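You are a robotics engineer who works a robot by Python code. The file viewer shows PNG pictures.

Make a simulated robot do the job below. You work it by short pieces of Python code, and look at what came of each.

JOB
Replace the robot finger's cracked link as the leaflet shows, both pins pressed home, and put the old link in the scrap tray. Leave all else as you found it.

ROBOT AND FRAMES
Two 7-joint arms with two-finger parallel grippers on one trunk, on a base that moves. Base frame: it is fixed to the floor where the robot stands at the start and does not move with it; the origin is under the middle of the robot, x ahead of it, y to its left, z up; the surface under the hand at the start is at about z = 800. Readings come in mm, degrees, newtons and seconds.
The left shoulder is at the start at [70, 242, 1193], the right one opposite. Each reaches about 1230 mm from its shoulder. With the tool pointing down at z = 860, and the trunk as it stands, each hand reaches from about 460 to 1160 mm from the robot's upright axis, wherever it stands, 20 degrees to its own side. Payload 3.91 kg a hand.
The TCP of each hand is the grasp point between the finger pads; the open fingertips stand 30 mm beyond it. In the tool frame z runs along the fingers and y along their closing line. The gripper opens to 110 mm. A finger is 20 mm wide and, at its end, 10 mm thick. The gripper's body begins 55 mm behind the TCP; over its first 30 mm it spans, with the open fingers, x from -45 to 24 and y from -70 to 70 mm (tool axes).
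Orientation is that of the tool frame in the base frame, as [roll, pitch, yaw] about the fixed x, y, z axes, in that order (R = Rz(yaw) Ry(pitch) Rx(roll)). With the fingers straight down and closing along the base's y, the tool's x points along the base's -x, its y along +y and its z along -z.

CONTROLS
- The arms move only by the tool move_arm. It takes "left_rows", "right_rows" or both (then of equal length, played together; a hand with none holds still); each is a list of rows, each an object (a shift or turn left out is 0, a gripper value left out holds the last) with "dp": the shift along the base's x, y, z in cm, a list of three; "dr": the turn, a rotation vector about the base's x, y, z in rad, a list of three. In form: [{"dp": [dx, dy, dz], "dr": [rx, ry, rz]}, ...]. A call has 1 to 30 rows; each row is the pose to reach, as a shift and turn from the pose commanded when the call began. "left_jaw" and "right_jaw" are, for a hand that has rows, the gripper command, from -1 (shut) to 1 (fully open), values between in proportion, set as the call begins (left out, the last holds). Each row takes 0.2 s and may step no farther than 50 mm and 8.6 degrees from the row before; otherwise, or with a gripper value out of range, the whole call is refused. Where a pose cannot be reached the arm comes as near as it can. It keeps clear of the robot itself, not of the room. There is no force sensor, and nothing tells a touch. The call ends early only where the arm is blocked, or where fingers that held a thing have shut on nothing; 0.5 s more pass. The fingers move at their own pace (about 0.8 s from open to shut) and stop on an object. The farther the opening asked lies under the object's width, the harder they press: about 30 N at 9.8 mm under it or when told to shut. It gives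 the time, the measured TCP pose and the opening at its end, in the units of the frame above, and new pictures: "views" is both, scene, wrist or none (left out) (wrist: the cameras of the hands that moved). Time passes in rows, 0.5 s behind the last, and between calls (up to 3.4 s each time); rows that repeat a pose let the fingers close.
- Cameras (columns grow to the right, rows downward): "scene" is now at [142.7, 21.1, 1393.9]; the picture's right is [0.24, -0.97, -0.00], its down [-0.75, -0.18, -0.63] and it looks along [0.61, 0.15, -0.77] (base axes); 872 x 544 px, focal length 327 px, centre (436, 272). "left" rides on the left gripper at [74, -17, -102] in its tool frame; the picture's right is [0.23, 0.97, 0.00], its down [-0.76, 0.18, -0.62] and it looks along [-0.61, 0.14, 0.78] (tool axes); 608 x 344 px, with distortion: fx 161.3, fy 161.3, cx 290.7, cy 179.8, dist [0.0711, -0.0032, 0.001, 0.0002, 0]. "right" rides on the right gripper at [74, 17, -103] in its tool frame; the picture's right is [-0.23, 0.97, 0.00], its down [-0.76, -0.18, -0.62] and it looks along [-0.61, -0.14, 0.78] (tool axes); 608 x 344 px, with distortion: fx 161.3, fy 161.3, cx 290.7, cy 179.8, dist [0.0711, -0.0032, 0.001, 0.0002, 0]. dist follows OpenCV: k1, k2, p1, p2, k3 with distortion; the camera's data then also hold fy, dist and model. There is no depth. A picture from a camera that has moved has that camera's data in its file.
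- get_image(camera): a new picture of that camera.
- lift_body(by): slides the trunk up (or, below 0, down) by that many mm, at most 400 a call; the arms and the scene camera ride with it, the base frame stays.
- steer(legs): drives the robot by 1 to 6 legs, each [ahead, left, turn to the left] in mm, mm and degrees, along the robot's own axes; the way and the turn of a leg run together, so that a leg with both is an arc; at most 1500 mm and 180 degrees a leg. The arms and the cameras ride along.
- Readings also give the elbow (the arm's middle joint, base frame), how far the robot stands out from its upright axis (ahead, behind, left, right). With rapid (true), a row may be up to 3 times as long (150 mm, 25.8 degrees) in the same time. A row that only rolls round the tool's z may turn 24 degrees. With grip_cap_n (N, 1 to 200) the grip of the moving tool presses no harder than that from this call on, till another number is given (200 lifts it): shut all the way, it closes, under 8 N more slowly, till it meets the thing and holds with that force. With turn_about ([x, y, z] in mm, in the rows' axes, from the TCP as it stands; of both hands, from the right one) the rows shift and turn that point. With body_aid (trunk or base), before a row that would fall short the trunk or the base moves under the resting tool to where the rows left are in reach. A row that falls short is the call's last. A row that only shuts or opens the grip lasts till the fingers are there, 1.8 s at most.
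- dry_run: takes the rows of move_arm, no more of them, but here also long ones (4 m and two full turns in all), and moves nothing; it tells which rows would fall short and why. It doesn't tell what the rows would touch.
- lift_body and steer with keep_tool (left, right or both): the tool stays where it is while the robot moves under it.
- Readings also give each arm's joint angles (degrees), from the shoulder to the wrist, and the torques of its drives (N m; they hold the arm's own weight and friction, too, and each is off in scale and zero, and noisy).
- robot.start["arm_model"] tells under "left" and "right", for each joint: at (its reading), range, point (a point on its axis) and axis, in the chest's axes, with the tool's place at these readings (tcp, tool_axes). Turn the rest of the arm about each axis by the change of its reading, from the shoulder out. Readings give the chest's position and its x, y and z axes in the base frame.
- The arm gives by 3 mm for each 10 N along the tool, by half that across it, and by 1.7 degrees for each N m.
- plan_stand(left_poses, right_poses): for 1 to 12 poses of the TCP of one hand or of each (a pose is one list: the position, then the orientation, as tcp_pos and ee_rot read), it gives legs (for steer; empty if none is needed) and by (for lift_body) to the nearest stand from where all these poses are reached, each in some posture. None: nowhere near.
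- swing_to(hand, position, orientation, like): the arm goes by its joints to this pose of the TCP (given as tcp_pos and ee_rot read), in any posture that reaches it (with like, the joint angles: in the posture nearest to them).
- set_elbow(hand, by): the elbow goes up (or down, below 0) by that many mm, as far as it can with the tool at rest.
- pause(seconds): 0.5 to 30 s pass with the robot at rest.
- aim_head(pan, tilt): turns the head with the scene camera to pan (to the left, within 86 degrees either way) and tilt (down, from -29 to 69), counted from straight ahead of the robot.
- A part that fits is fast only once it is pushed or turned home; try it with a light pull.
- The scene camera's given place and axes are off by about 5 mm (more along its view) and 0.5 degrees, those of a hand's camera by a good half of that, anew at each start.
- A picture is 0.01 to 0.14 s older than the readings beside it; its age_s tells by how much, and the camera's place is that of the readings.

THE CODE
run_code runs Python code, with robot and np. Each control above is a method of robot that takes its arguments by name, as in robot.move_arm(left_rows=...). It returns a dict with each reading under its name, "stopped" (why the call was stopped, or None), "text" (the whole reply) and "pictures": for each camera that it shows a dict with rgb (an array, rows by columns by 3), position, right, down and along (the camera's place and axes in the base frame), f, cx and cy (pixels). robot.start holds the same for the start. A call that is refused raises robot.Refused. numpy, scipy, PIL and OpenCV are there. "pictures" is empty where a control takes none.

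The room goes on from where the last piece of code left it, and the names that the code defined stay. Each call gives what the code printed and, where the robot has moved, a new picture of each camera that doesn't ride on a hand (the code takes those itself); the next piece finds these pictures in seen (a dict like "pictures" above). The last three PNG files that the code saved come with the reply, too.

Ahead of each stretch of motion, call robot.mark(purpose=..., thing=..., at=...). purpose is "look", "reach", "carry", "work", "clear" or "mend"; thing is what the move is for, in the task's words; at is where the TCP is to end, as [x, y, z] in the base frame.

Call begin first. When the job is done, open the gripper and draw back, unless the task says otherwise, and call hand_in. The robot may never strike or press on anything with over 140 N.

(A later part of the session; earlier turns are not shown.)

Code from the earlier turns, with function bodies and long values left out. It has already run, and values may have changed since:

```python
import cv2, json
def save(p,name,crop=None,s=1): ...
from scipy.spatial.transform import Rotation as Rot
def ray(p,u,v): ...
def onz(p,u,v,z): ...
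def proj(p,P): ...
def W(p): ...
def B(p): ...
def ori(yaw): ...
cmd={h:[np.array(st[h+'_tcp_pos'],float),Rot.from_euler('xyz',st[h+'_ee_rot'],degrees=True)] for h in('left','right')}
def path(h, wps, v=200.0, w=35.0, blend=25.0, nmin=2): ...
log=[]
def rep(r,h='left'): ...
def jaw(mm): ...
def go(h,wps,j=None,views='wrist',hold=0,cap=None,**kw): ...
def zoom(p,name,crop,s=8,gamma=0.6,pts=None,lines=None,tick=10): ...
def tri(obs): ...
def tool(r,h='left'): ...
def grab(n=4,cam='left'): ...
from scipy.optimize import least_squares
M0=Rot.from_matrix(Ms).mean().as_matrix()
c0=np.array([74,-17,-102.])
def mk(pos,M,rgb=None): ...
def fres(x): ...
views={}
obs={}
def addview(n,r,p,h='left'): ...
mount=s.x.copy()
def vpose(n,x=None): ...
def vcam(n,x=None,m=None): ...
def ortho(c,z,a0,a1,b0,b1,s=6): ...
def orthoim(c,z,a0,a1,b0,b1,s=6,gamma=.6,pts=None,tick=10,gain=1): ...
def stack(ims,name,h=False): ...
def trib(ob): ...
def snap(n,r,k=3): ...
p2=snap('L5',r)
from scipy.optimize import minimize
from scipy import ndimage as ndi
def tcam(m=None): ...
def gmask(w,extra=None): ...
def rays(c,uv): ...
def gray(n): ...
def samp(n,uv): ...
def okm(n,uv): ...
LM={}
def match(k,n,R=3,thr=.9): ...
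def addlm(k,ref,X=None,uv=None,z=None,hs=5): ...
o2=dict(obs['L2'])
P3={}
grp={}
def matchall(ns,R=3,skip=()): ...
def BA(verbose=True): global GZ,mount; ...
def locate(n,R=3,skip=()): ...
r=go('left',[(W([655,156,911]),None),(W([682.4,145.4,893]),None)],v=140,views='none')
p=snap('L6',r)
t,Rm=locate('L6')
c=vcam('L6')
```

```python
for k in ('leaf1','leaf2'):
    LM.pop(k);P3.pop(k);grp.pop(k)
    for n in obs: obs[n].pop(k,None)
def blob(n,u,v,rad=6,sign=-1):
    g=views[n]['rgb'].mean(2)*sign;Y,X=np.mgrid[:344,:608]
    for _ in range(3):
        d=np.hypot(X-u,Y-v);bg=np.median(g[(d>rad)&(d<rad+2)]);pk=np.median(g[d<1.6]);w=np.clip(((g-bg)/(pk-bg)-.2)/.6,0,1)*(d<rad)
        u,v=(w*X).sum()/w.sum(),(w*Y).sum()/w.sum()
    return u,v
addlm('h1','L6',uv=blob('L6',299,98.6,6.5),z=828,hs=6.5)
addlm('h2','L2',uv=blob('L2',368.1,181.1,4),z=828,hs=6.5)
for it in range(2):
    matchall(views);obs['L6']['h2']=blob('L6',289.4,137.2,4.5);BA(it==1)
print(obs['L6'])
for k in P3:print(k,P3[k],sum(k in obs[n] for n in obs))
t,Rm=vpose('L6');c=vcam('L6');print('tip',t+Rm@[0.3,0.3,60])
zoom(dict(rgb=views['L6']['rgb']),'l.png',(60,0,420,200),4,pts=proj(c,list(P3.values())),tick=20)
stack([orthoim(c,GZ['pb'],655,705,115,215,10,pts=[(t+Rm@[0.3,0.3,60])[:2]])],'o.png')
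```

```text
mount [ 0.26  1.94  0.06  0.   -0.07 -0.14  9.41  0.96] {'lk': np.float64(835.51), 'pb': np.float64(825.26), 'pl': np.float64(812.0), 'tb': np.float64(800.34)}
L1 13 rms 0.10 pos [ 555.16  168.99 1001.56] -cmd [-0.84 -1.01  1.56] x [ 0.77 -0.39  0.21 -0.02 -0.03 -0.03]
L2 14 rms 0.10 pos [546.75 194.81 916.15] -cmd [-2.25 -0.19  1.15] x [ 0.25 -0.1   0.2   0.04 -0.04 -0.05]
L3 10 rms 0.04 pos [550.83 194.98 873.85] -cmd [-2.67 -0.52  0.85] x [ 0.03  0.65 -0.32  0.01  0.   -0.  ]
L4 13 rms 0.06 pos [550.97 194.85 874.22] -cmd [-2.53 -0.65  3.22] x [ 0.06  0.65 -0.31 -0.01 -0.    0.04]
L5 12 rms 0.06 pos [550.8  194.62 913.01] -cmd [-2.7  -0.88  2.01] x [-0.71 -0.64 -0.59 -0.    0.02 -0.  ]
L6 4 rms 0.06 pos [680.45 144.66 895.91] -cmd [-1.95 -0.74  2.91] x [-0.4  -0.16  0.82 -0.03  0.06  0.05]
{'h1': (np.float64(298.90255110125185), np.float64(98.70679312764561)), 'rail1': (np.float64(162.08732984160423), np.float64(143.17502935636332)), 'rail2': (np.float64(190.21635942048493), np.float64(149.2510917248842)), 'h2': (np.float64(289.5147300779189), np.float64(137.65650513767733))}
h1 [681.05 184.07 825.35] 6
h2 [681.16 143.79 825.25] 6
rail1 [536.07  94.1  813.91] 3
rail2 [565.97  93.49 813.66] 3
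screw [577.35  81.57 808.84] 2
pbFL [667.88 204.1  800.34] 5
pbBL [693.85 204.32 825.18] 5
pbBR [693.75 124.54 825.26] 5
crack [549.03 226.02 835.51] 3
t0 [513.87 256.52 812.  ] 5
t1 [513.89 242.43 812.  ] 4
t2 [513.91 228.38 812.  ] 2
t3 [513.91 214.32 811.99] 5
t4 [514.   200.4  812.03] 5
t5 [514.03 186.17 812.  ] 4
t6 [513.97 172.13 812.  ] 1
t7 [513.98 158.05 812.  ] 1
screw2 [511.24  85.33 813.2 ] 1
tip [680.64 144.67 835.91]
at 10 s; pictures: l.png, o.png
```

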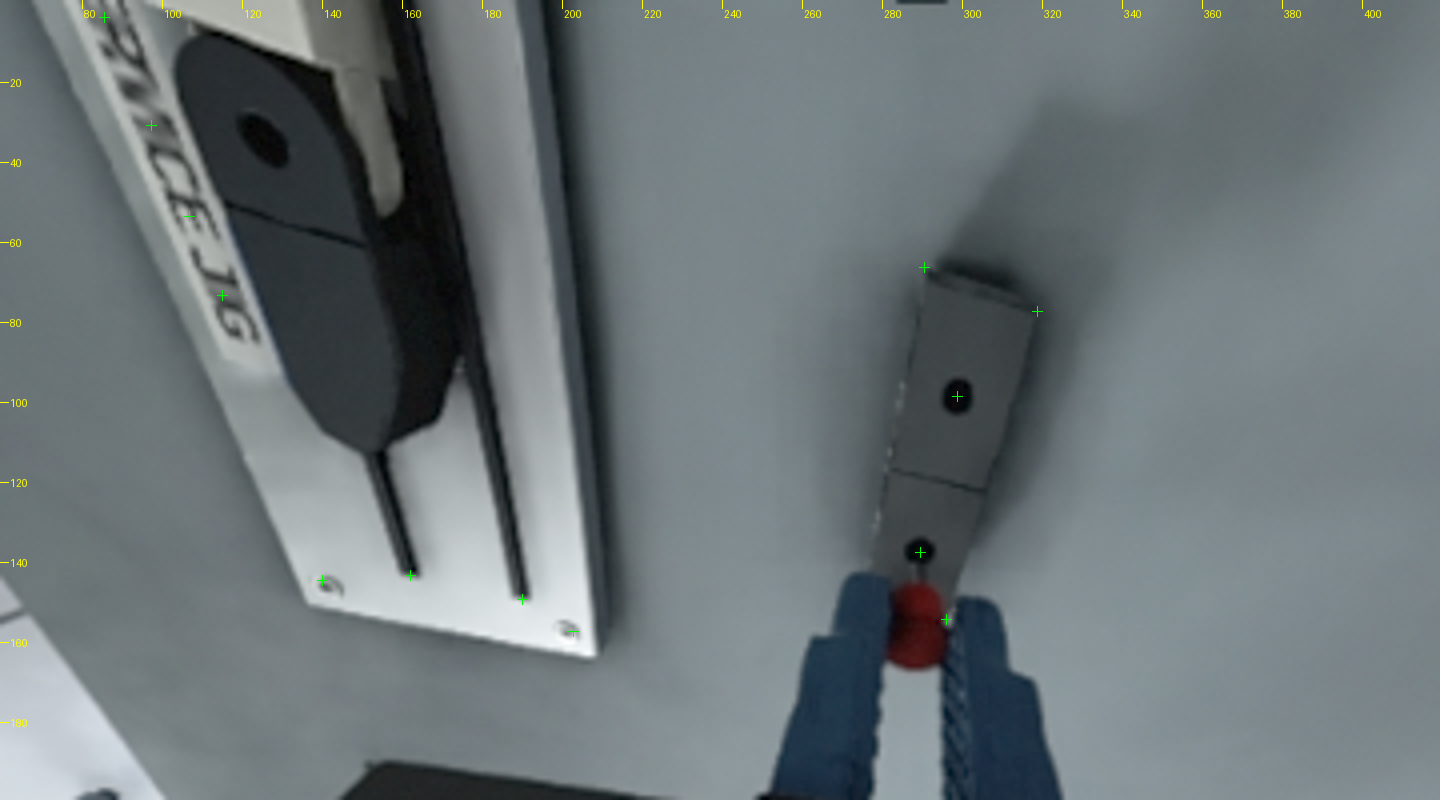

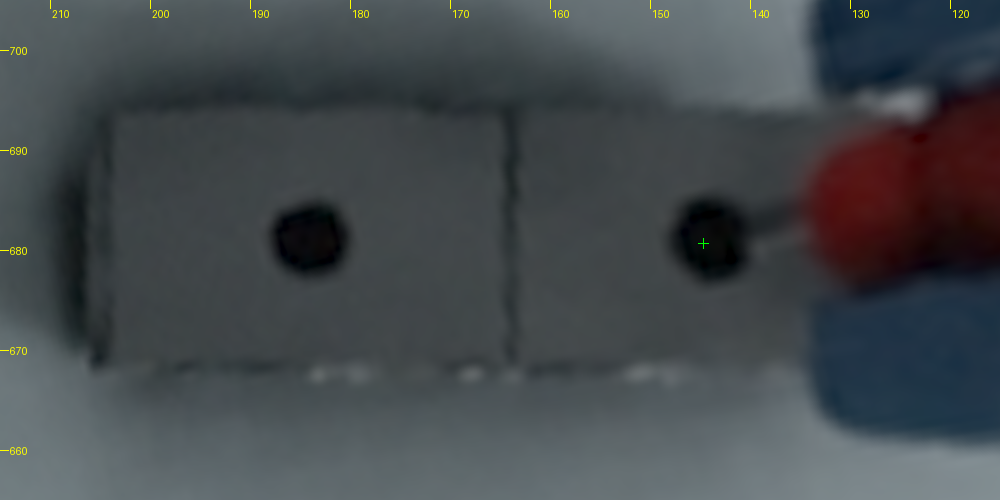

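```python
r=go('left',[(W([682.8,144.7,885]),None),(W([682.8,144.7,862.5]),None)],v=35,blend=3,views='none')
p=snap('L7',r);t,Rm=locate('L7',skip=('h2',));c=vcam('L7')
zoom(p,'l.png',(245,85,345,185),10,tick=5,pts=proj(c,[P3['h1'],P3['h2'],t+Rm@[0,0,39],t+Rm@[0,0,21]]))
```

```text
t 11.8 stopped None | tcp bench [680.96 144.33 864.1 ] cmd [682.8 144.7 862.5] rot [-179.8, 0.2, 103.8] w 13.9
   q [62.5, 62.4, -73.4, 122.5, 74.9, -89.6, -17.8] tau [27.79, 12.81, 18.76, 4.58, 0.72, -0.43, 0.14] elbow [ 480.46  609.65 1071.8 ]
L7 est [681.9  144.41 864.59] -cmd [-0.9  -0.29  2.09] tilt [-0.2   0.08  0.14]
L7 3 rms 0.29 pos [683.48 143.97 866.6 ] -cmd [ 0.68 -0.73  4.1 ] x [ 1.58 -0.44  2.01 -0.01 -0.   -0.47]
at 12 s; pictures: scene, l.png
```

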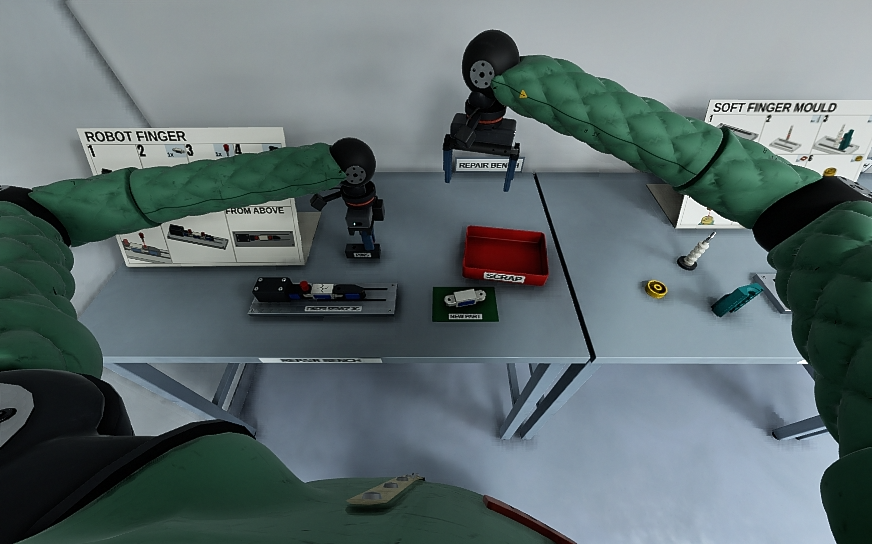

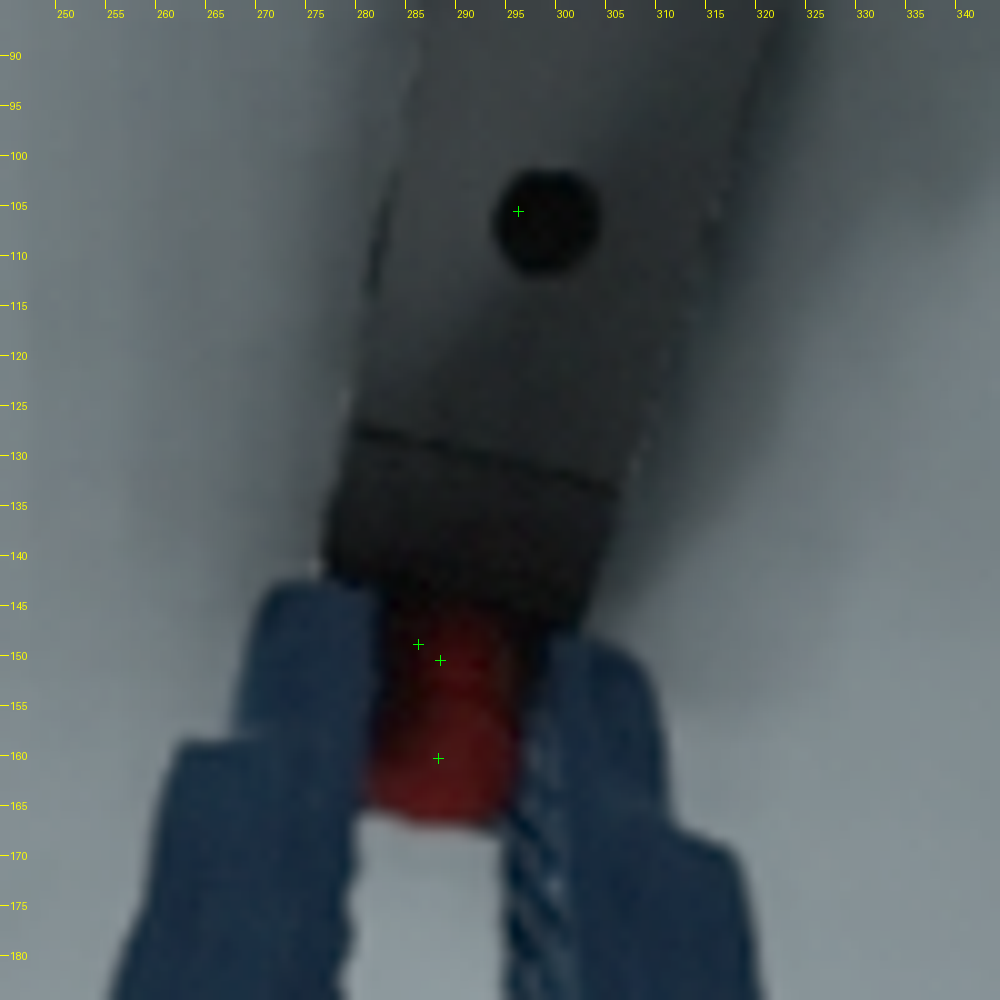

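```python
old={}
def drop(n): old[n]=views.pop(n);obs.pop(n)
drop('L7')
def go(h,wps,j=None,views='none',hold=0,pre=0,cap=None,other=None,**kw):
    if wps: rows,p,q=path(h,wps,**kw)
    else: rows,p,q=[],*cmd[h]
    Z={'dp':[0,0,0],'dr':[0,0,0]}
    rows=[Z]*pre+rows
    rows+= [rows[-1]]*hold
    a={h+'_rows':rows,'views':views}
    if other:
        r2,p2,q2=path('right',other[0],**other[1]);n=max(len(rows),len(r2))
        a['left_rows']=rows+[rows[-1]]*(n-len(rows));a['right_rows']=r2+[r2[-1]]*(n-len(r2))
    if j is not None:a[h+'_jaw']=j
    if cap is not None:a['grip_cap_n']=cap
    r=robot.move_arm(**a)
    cmd[h]=[p,q];log.append(r);rep(r,h)
    if other: cmd['right']=[p2,q2];rep(r,'right')
    if r['stopped']:print(r['text'])
    return r
robot.mark(purpose='clear',thing='fingertip pin',at=W([681,144,890]).tolist())
r=go('left',[],j=jaw(42),pre=1)
robot.mark(purpose='reach',thing='fingertip',at=W([549.3,171,850]).tolist())
r=go('left',[(W([682.8,144.7,895]),None),(W([552,171.7,895]),None),(W([552,171.7,874]),None)],v=150,blend=18)
p=snap('L8',r);t,Rm=locate('L8',skip=('h2','pbBR'));c=vcam('L8')
stack([orthoim(c,835.6,515,590,130,280,8,pts=[t[:2]],gamma=.5)],'o.png');save(p,'l.png',s=2) if False else zoom(p,'l.png',(200,0,460,210),5,tick=20)
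```

```text
t 12.3 stopped None | tcp bench [681.5  143.17 862.5 ] cmd [682.8 144.7 862.5] rot [-179.8, 0.3, 103.8] w 41.8
   q [62.5, 62.4, -73.4, 122.5, 74.9, -89.5, -17.9] tau [29.24, 12.24, 19.4, 4.44, 0.69, -0.6, 0.23] elbow [ 480.71  607.74 1071.7 ]
t 14.1 stopped None | tcp bench [550.94 172.53 873.6 ] cmd [552.  171.7 874. ] rot [-179.7, 0.2, 103.9] w 41.8
   q [59.2, 70.6, -74.1, 139.0, 73.2, -88.5, -9.0] tau [21.85, 15.23, 16.49, 5.26, 0.73, -0.5, 0.19] elbow [ 424.51  657.98 1093.4 ]
L8 est [551.37 171.93 874.99] -cmd [-0.63  0.23  0.99] tilt [-0.26  0.21  0.2 ]
L8 13 rms 0.14 pos [550.83 171.24 874.75] -cmd [-1.17 -0.46  0.75] x [-0.53 -0.69 -0.24  0.03 -0.02  0.  ]
at 14 s; pictures: scene, o.png, l.png
```

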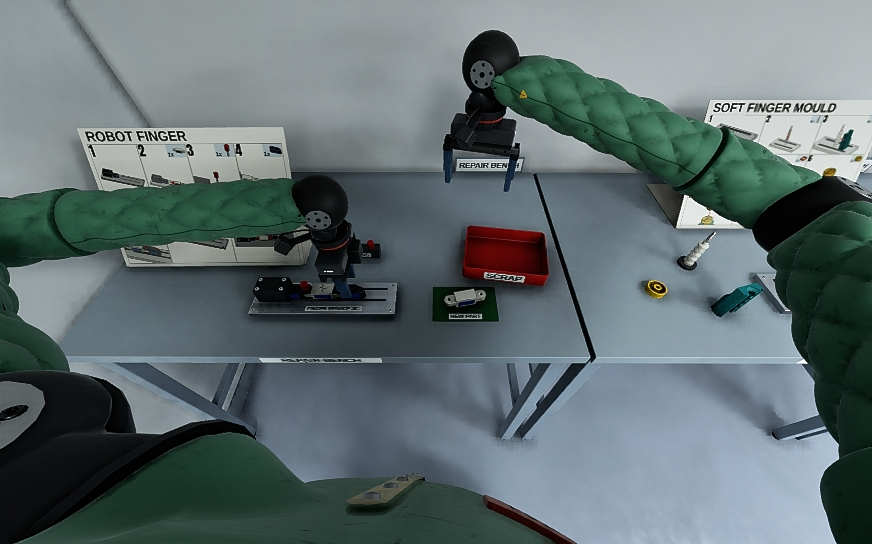

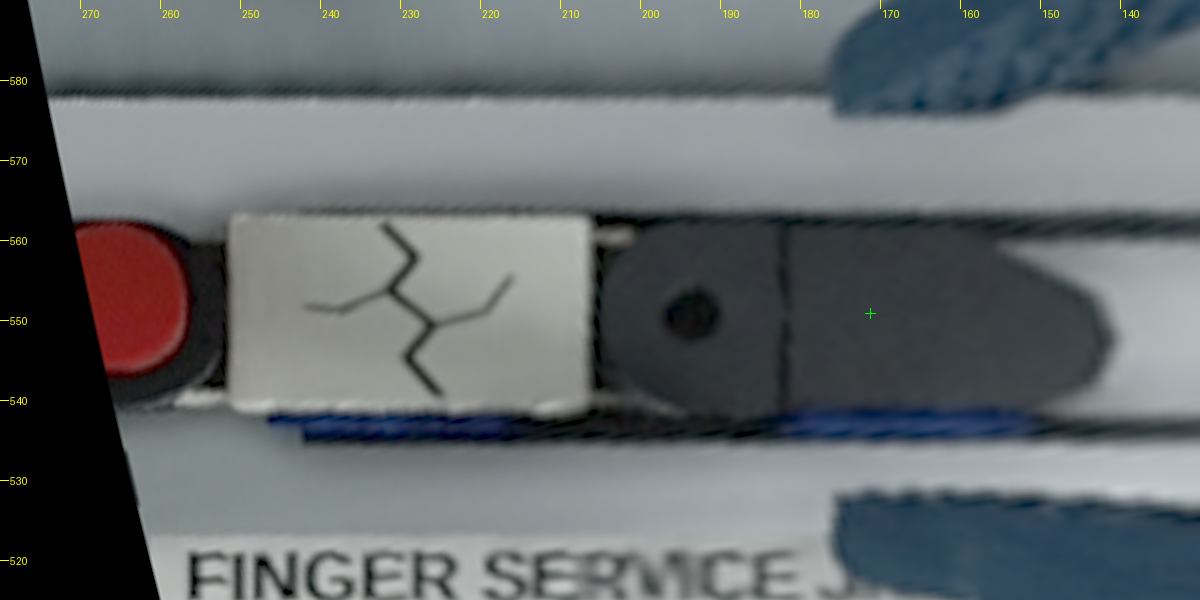

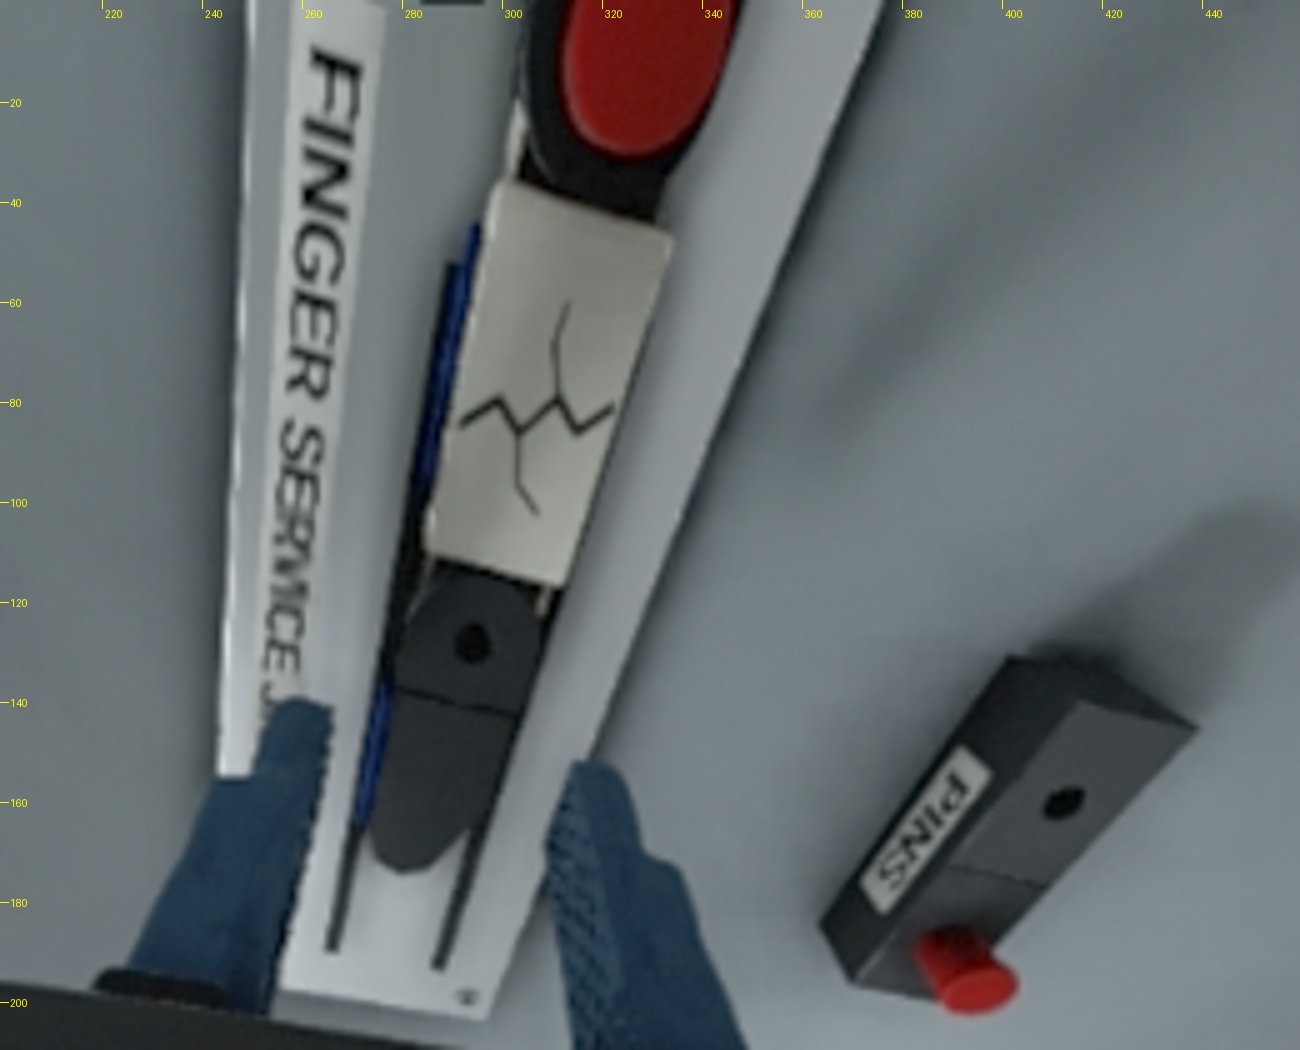

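```python
r=go('left',[(W([551.3,169.7,851]),None)],v=70)
r=go('left',[],j=-1,pre=1,cap=15)
p=snap('L9',r);views['L9']['extra']=[[x,y,z] for x in(-30,38) for y in(-15,15) for z in(15,40)];t,Rm=locate('L9',skip=('h2','pbBR'));c=vcam('L9')
stack([orthoim(c,835.6,515,590,130,280,8,pts=[t[:2]],gamma=.5)],'o.png')
if 20<r['left_gripper_width']<28:
    robot.mark(purpose='work',thing='slide the fingertip off the link',at=W([550,109,851]).tolist())
    r=go('left',[(W([551.3,109.7,851]),None)],v=50)
    p=snap('L10',r);views['L10']['extra']=views['L9']['extra'];t,Rm=locate('L10',skip=('h2','pbBR','crack'));c=vcam('L10')
    stack([orthoim(c,835.6,515,590,70,220,8,pts=[t[:2]],gamma=.5)],'o2.png');zoom(p,'l.png',(200,0,540,210),4,tick=20)
```

```text
t 15.0 stopped None | tcp bench [548.24 169.48 851.8 ] cmd [551.3 169.7 851. ] rot [-179.8, 0.2, 103.9] w 41.8
   q [57.3, 70.1, -75.2, 138.3, 70.6, -87.1, -9.0] tau [21.63, 15.5, 16.83, 5.26, 0.65, -0.52, 0.22] elbow [ 425.76  656.34 1083.2 ]
t 16.3 stopped None | tcp bench [548.72 169.77 852.2 ] cmd [551.3 169.7 851. ] rot [-180.0, -0.1, 103.7] w 25.6
   q [57.4, 70.0, -75.2, 138.2, 70.4, -87.5, -8.9] tau [21.27, 14.5, 16.21, 5.39, 0.55, -0.31, 0.18] elbow [ 429.39  657.72 1080.7 ]
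L9 est [549.74 169.85 853.12] -cmd [-1.56  0.15  2.12] tilt [0.07 0.01 0.11]
L9 7 rms 0.22 pos [549.46 170.22 852.36] -cmd [-1.84  0.52  1.36] x [-0.28  0.37 -0.76 -0.01  0.01  0.06]
t 18.5 stopped None | tcp bench [550.29 109.49 851.7 ] cmd [551.3 109.7 851. ] rot [-180.0, 0.0, 103.7] w 25.6
   q [58.2, 61.6, -75.2, 136.9, 69.7, -91.4, -3.2] tau [24.87, 12.22, 16.93, 5.72, 0.64, -0.6, 0.25] elbow [ 474.1   606.37 1050.  ]
L10 est [550.44 109.22 852.27] -cmd [-0.86 -0.48  1.27] tilt [-0.02  0.01  0.08]
L10 2 rms 0.74 pos [550.89 108.79 851.87] -cmd [-0.41 -0.91  0.87] x [ 0.45 -0.43 -0.4  -0.08  0.01  0.02]
at 19 s; pictures: scene, o.png, o2.png, l.png
```

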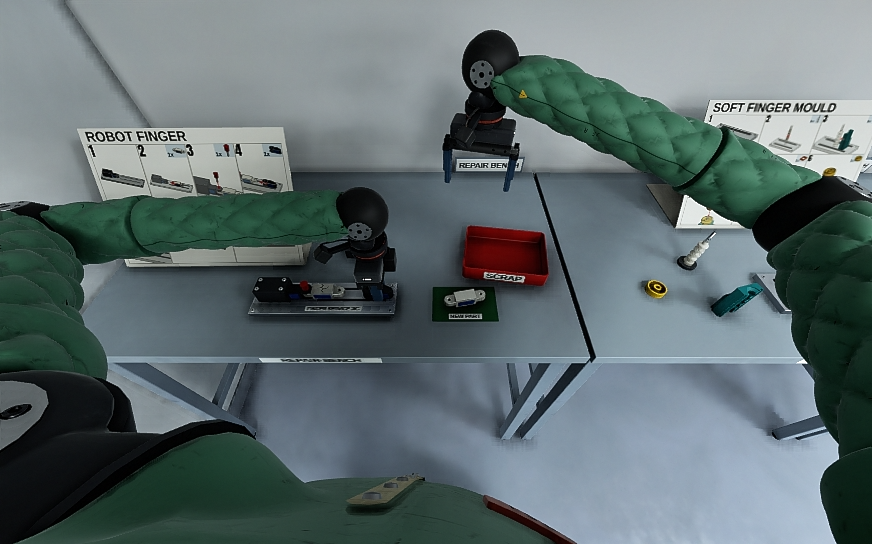

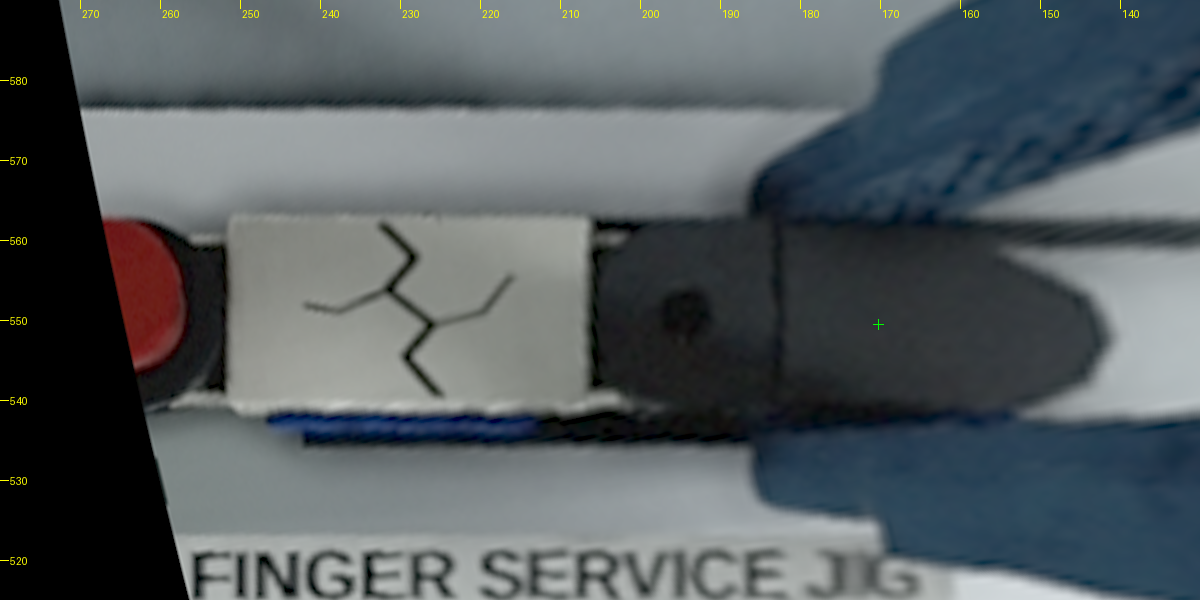

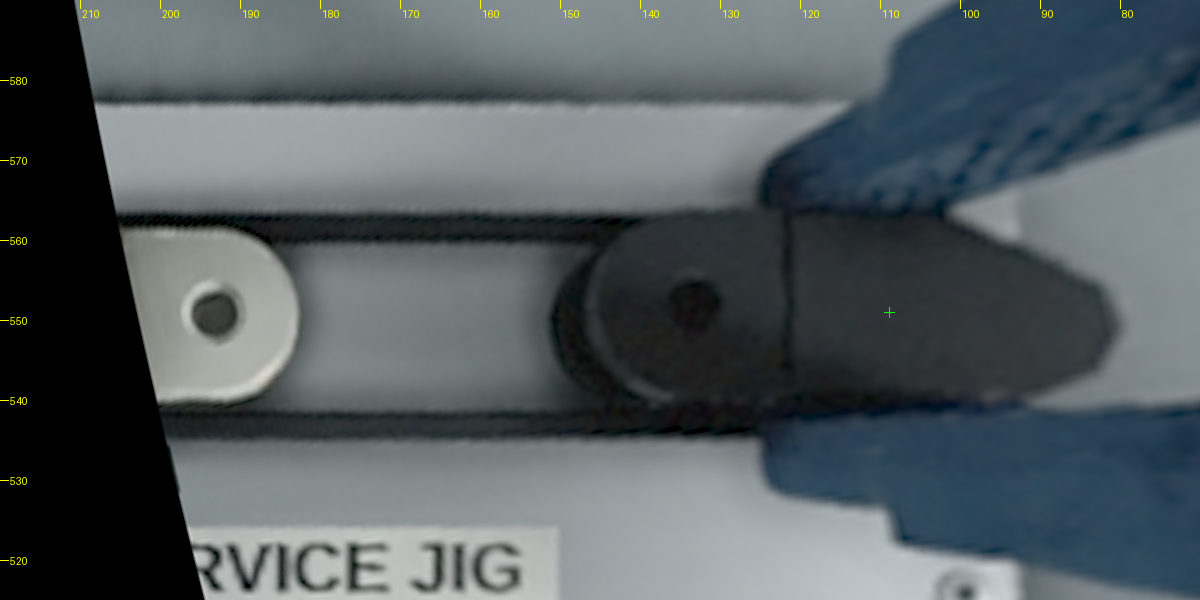

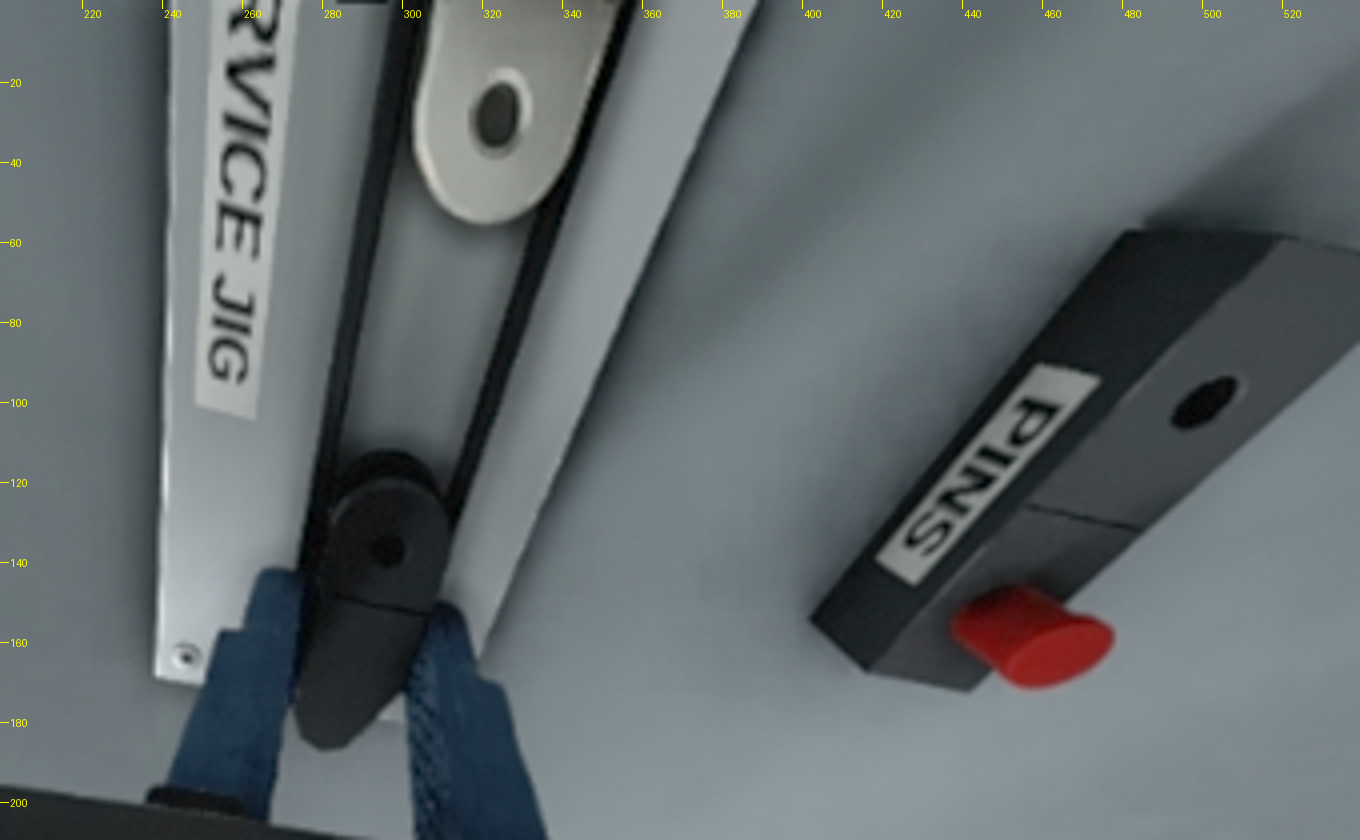

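```python
save(seen['scene'],'s.png',(70,120,300,210),6)
robot.mark(purpose='clear',thing='fingertip',at=W([550,109,880]).tolist())
r=go('left',[],j=jaw(38),pre=1,cap=200)
robot.mark(purpose='reach',thing='base pin',at=W([550.8,262,873]).tolist())
r=go('left',[(W([551.3,109.7,895]),None),(W([553.5,262.7,899]),None),(W([553.5,262.7,872]),None)],v=150,blend=18)
p=snap('L11',r);t,Rm=locate('L11',skip=('h2','pbBR','rail1','rail2'));c=vcam('L11')
stack([orthoim(c,852.5,515,590,200,350,8,pts=[t[:2]],gamma=.5),orthoim(c,835.6,515,590,200,350,8,pts=[t[:2]],gamma=.5)],'o.png');zoom(p,'l.png',(200,0,608,300),3,tick=20)
```

```text
t 19.3 stopped None | tcp bench [550.51 109.12 852.2 ] cmd [551.3 109.7 851. ] rot [-179.9, 0.0, 103.7] w 37.4
   q [58.2, 61.6, -75.1, 136.8, 69.8, -91.5, -3.2] tau [24.67, 13.11, 16.55, 5.45, 0.61, -0.51, 0.19] elbow [ 474.1   606.37 1050.  ]
t 21.5 stopped None | tcp bench [552.54 262.71 871.5 ] cmd [553.5 262.7 872. ] rot [-179.9, 0.0, 103.7] w 37.4
   q [55.6, 82.5, -72.2, 138.6, 74.6, -82.5, -19.7] tau [14.91, 19.16, 16.42, 4.32, 0.57, -0.46, 0.29] elbow [ 341.51  712.69 1143.6 ]
L11 est [553.04 262.53 873.08] -cmd [-0.46 -0.17  1.08] tilt [-0.04  0.13  0.07]
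L11 2 rms 0.21 pos [553.07 261.5  873.61] -cmd [-0.43 -1.2   1.61] x [ 0.02 -1.04  0.52 -0.01 -0.03 -0.04]
at 22 s; pictures: scene, s.png, o.png, l.png
```

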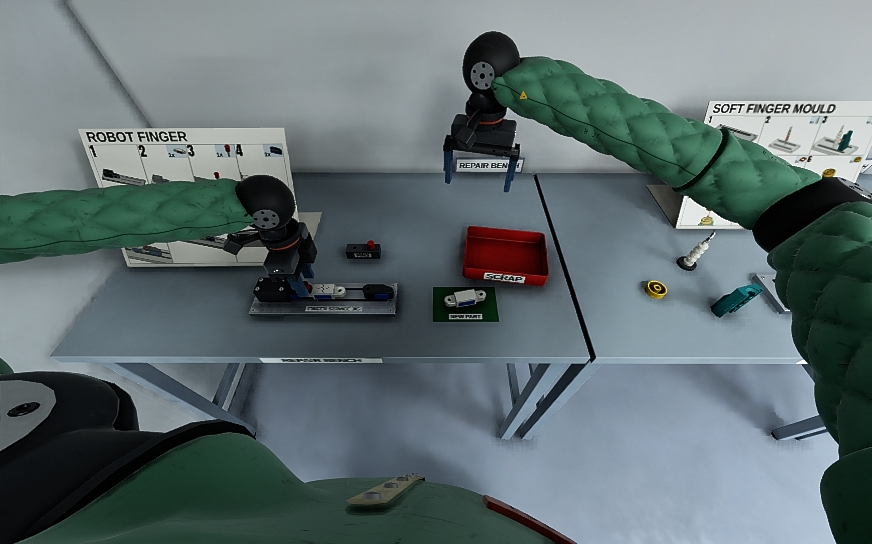

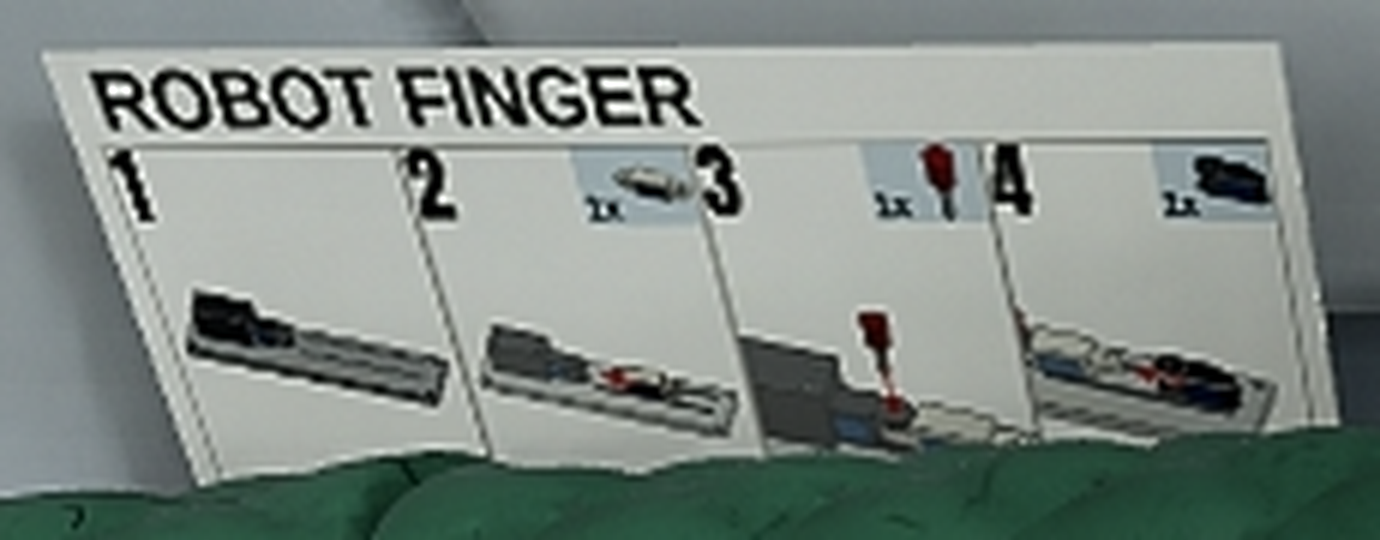

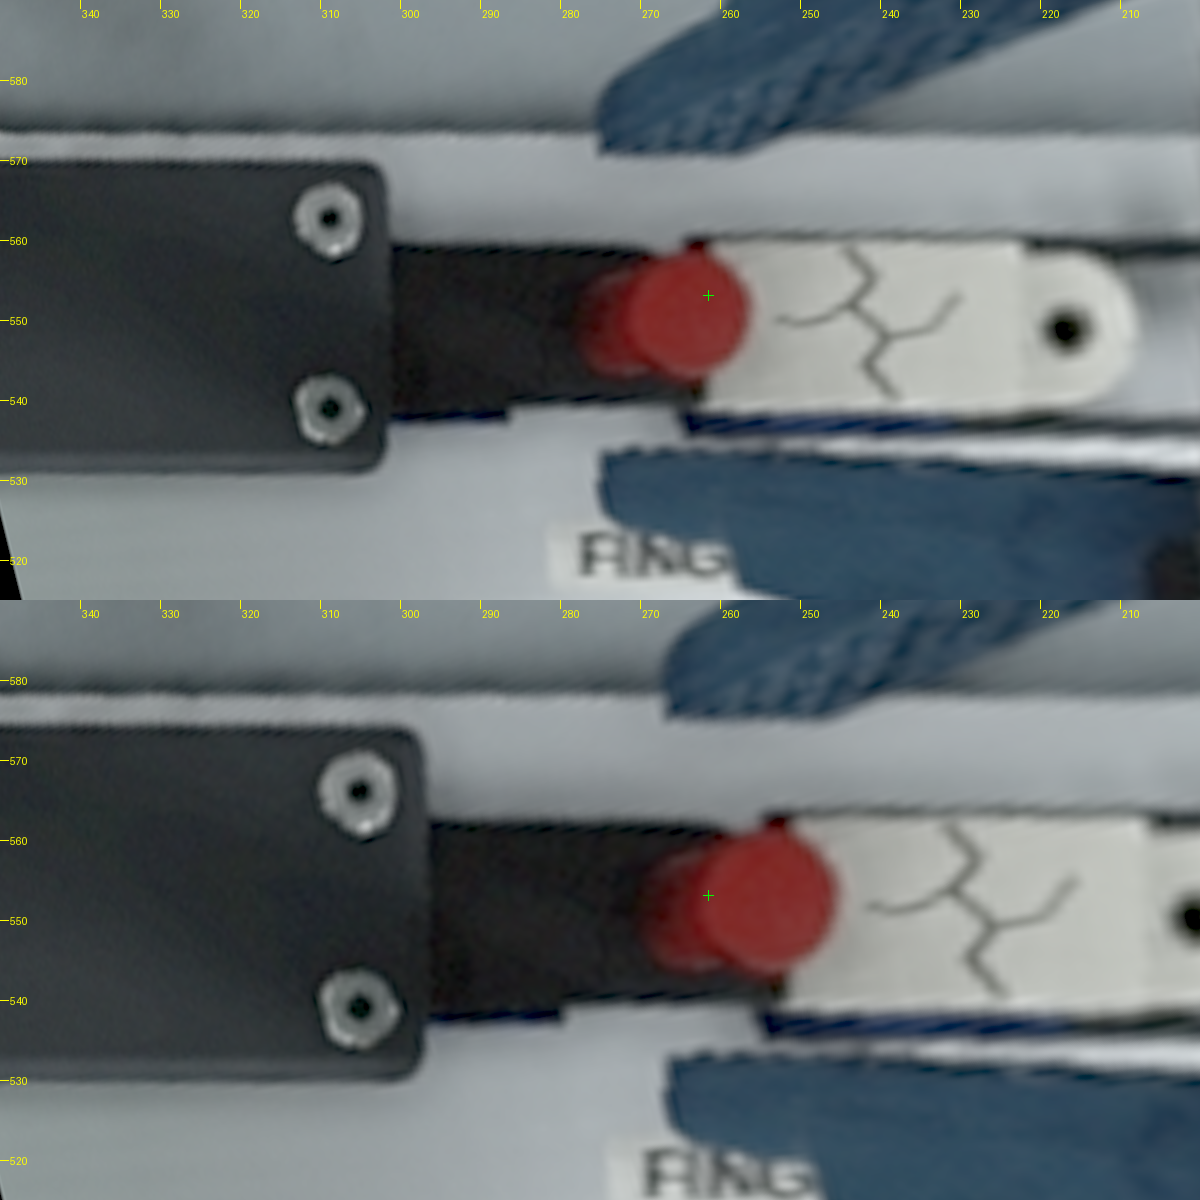

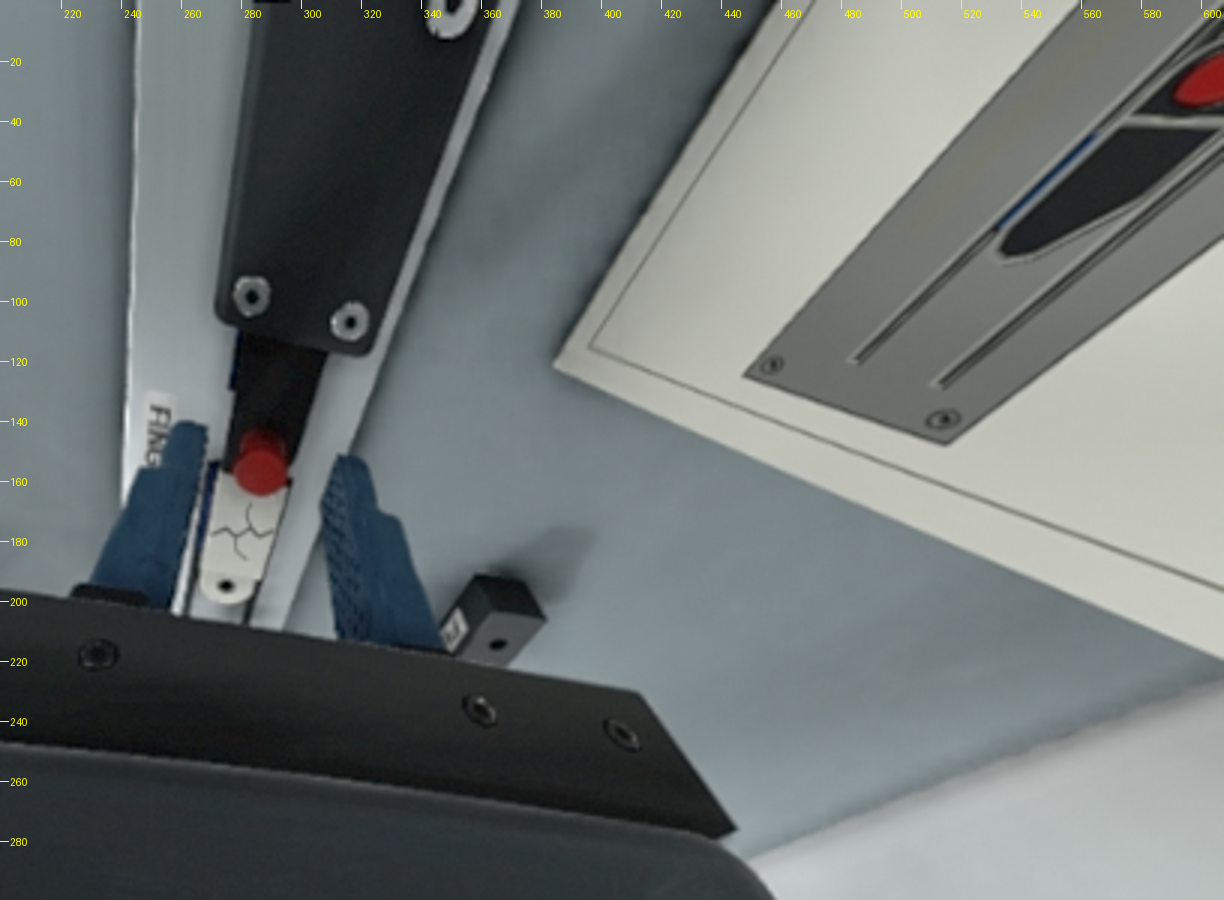

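```python
r=go('left',[(W([551.2,264,872]),None)],j=-1,hold=2)
p=snap('L12',r);t,Rm=locate('L12',skip=('h2','pbBR','rail1','rail2'))
robot.mark(purpose='work',thing='pull the base pin',at=W([550.8,263,911]).tolist())
r=go('left',[(W([551.2,264,910]),None)],v=35)
p2=snap('L13',r);t,Rm=locate('L13',skip=('h2','pbBR','rail1','rail2'))
zoom(p,'l.png',(245,110,345,200),9,tick=5);zoom(p2,'l2.png',(235,80,395,210),8,tick=5,gamma=.5)
```

```text
t 22.4 stopped None | tcp bench [550.47 263.52 873.3 ] cmd [551.2 264.  872. ] rot [179.8, 0.1, 103.9] w 14.2
   q [55.4, 82.9, -72.2, 139.1, 74.0, -82.0, -19.5] tau [14.01, 19.68, 14.88, 5.39, 1.29, -0.76, 0.25] elbow [ 339.6   715.42 1146.2 ]
L12 est [551.17 263.05 873.21] -cmd [-0.03 -0.95  1.21] tilt [-0.16 -0.33  0.24]
L12 3 rms 0.24 pos [550.82 262.45 873.45] -cmd [-0.38 -1.55  1.45] x [-0.35 -0.61  0.23 -0.   -0.   -0.01]
t 24.2 stopped None | tcp bench [549.33 264.73 911.2 ] cmd [551.2 264.  910. ] rot [-180.0, 0.1, 103.8] w 14.2
   q [57.8, 83.7, -69.3, 140.1, 78.7, -85.2, -19.9] tau [15.0, 17.93, 16.66, 3.37, 0.65, -0.47, 0.18] elbow [ 334.73  718.26 1153.1 ]
L13 est [550.38 264.11 911.93] -cmd [-0.82  0.11  1.93] tilt [-0.15 -0.01  0.13]
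L13 3 rms 0.45 pos [550.32 263.28 912.56] -cmd [-0.88 -0.72  2.56] x [-0.06 -0.83  0.63 -0.01 -0.01 -0.01]
at 24 s; pictures: scene, l.png, l2.png
```

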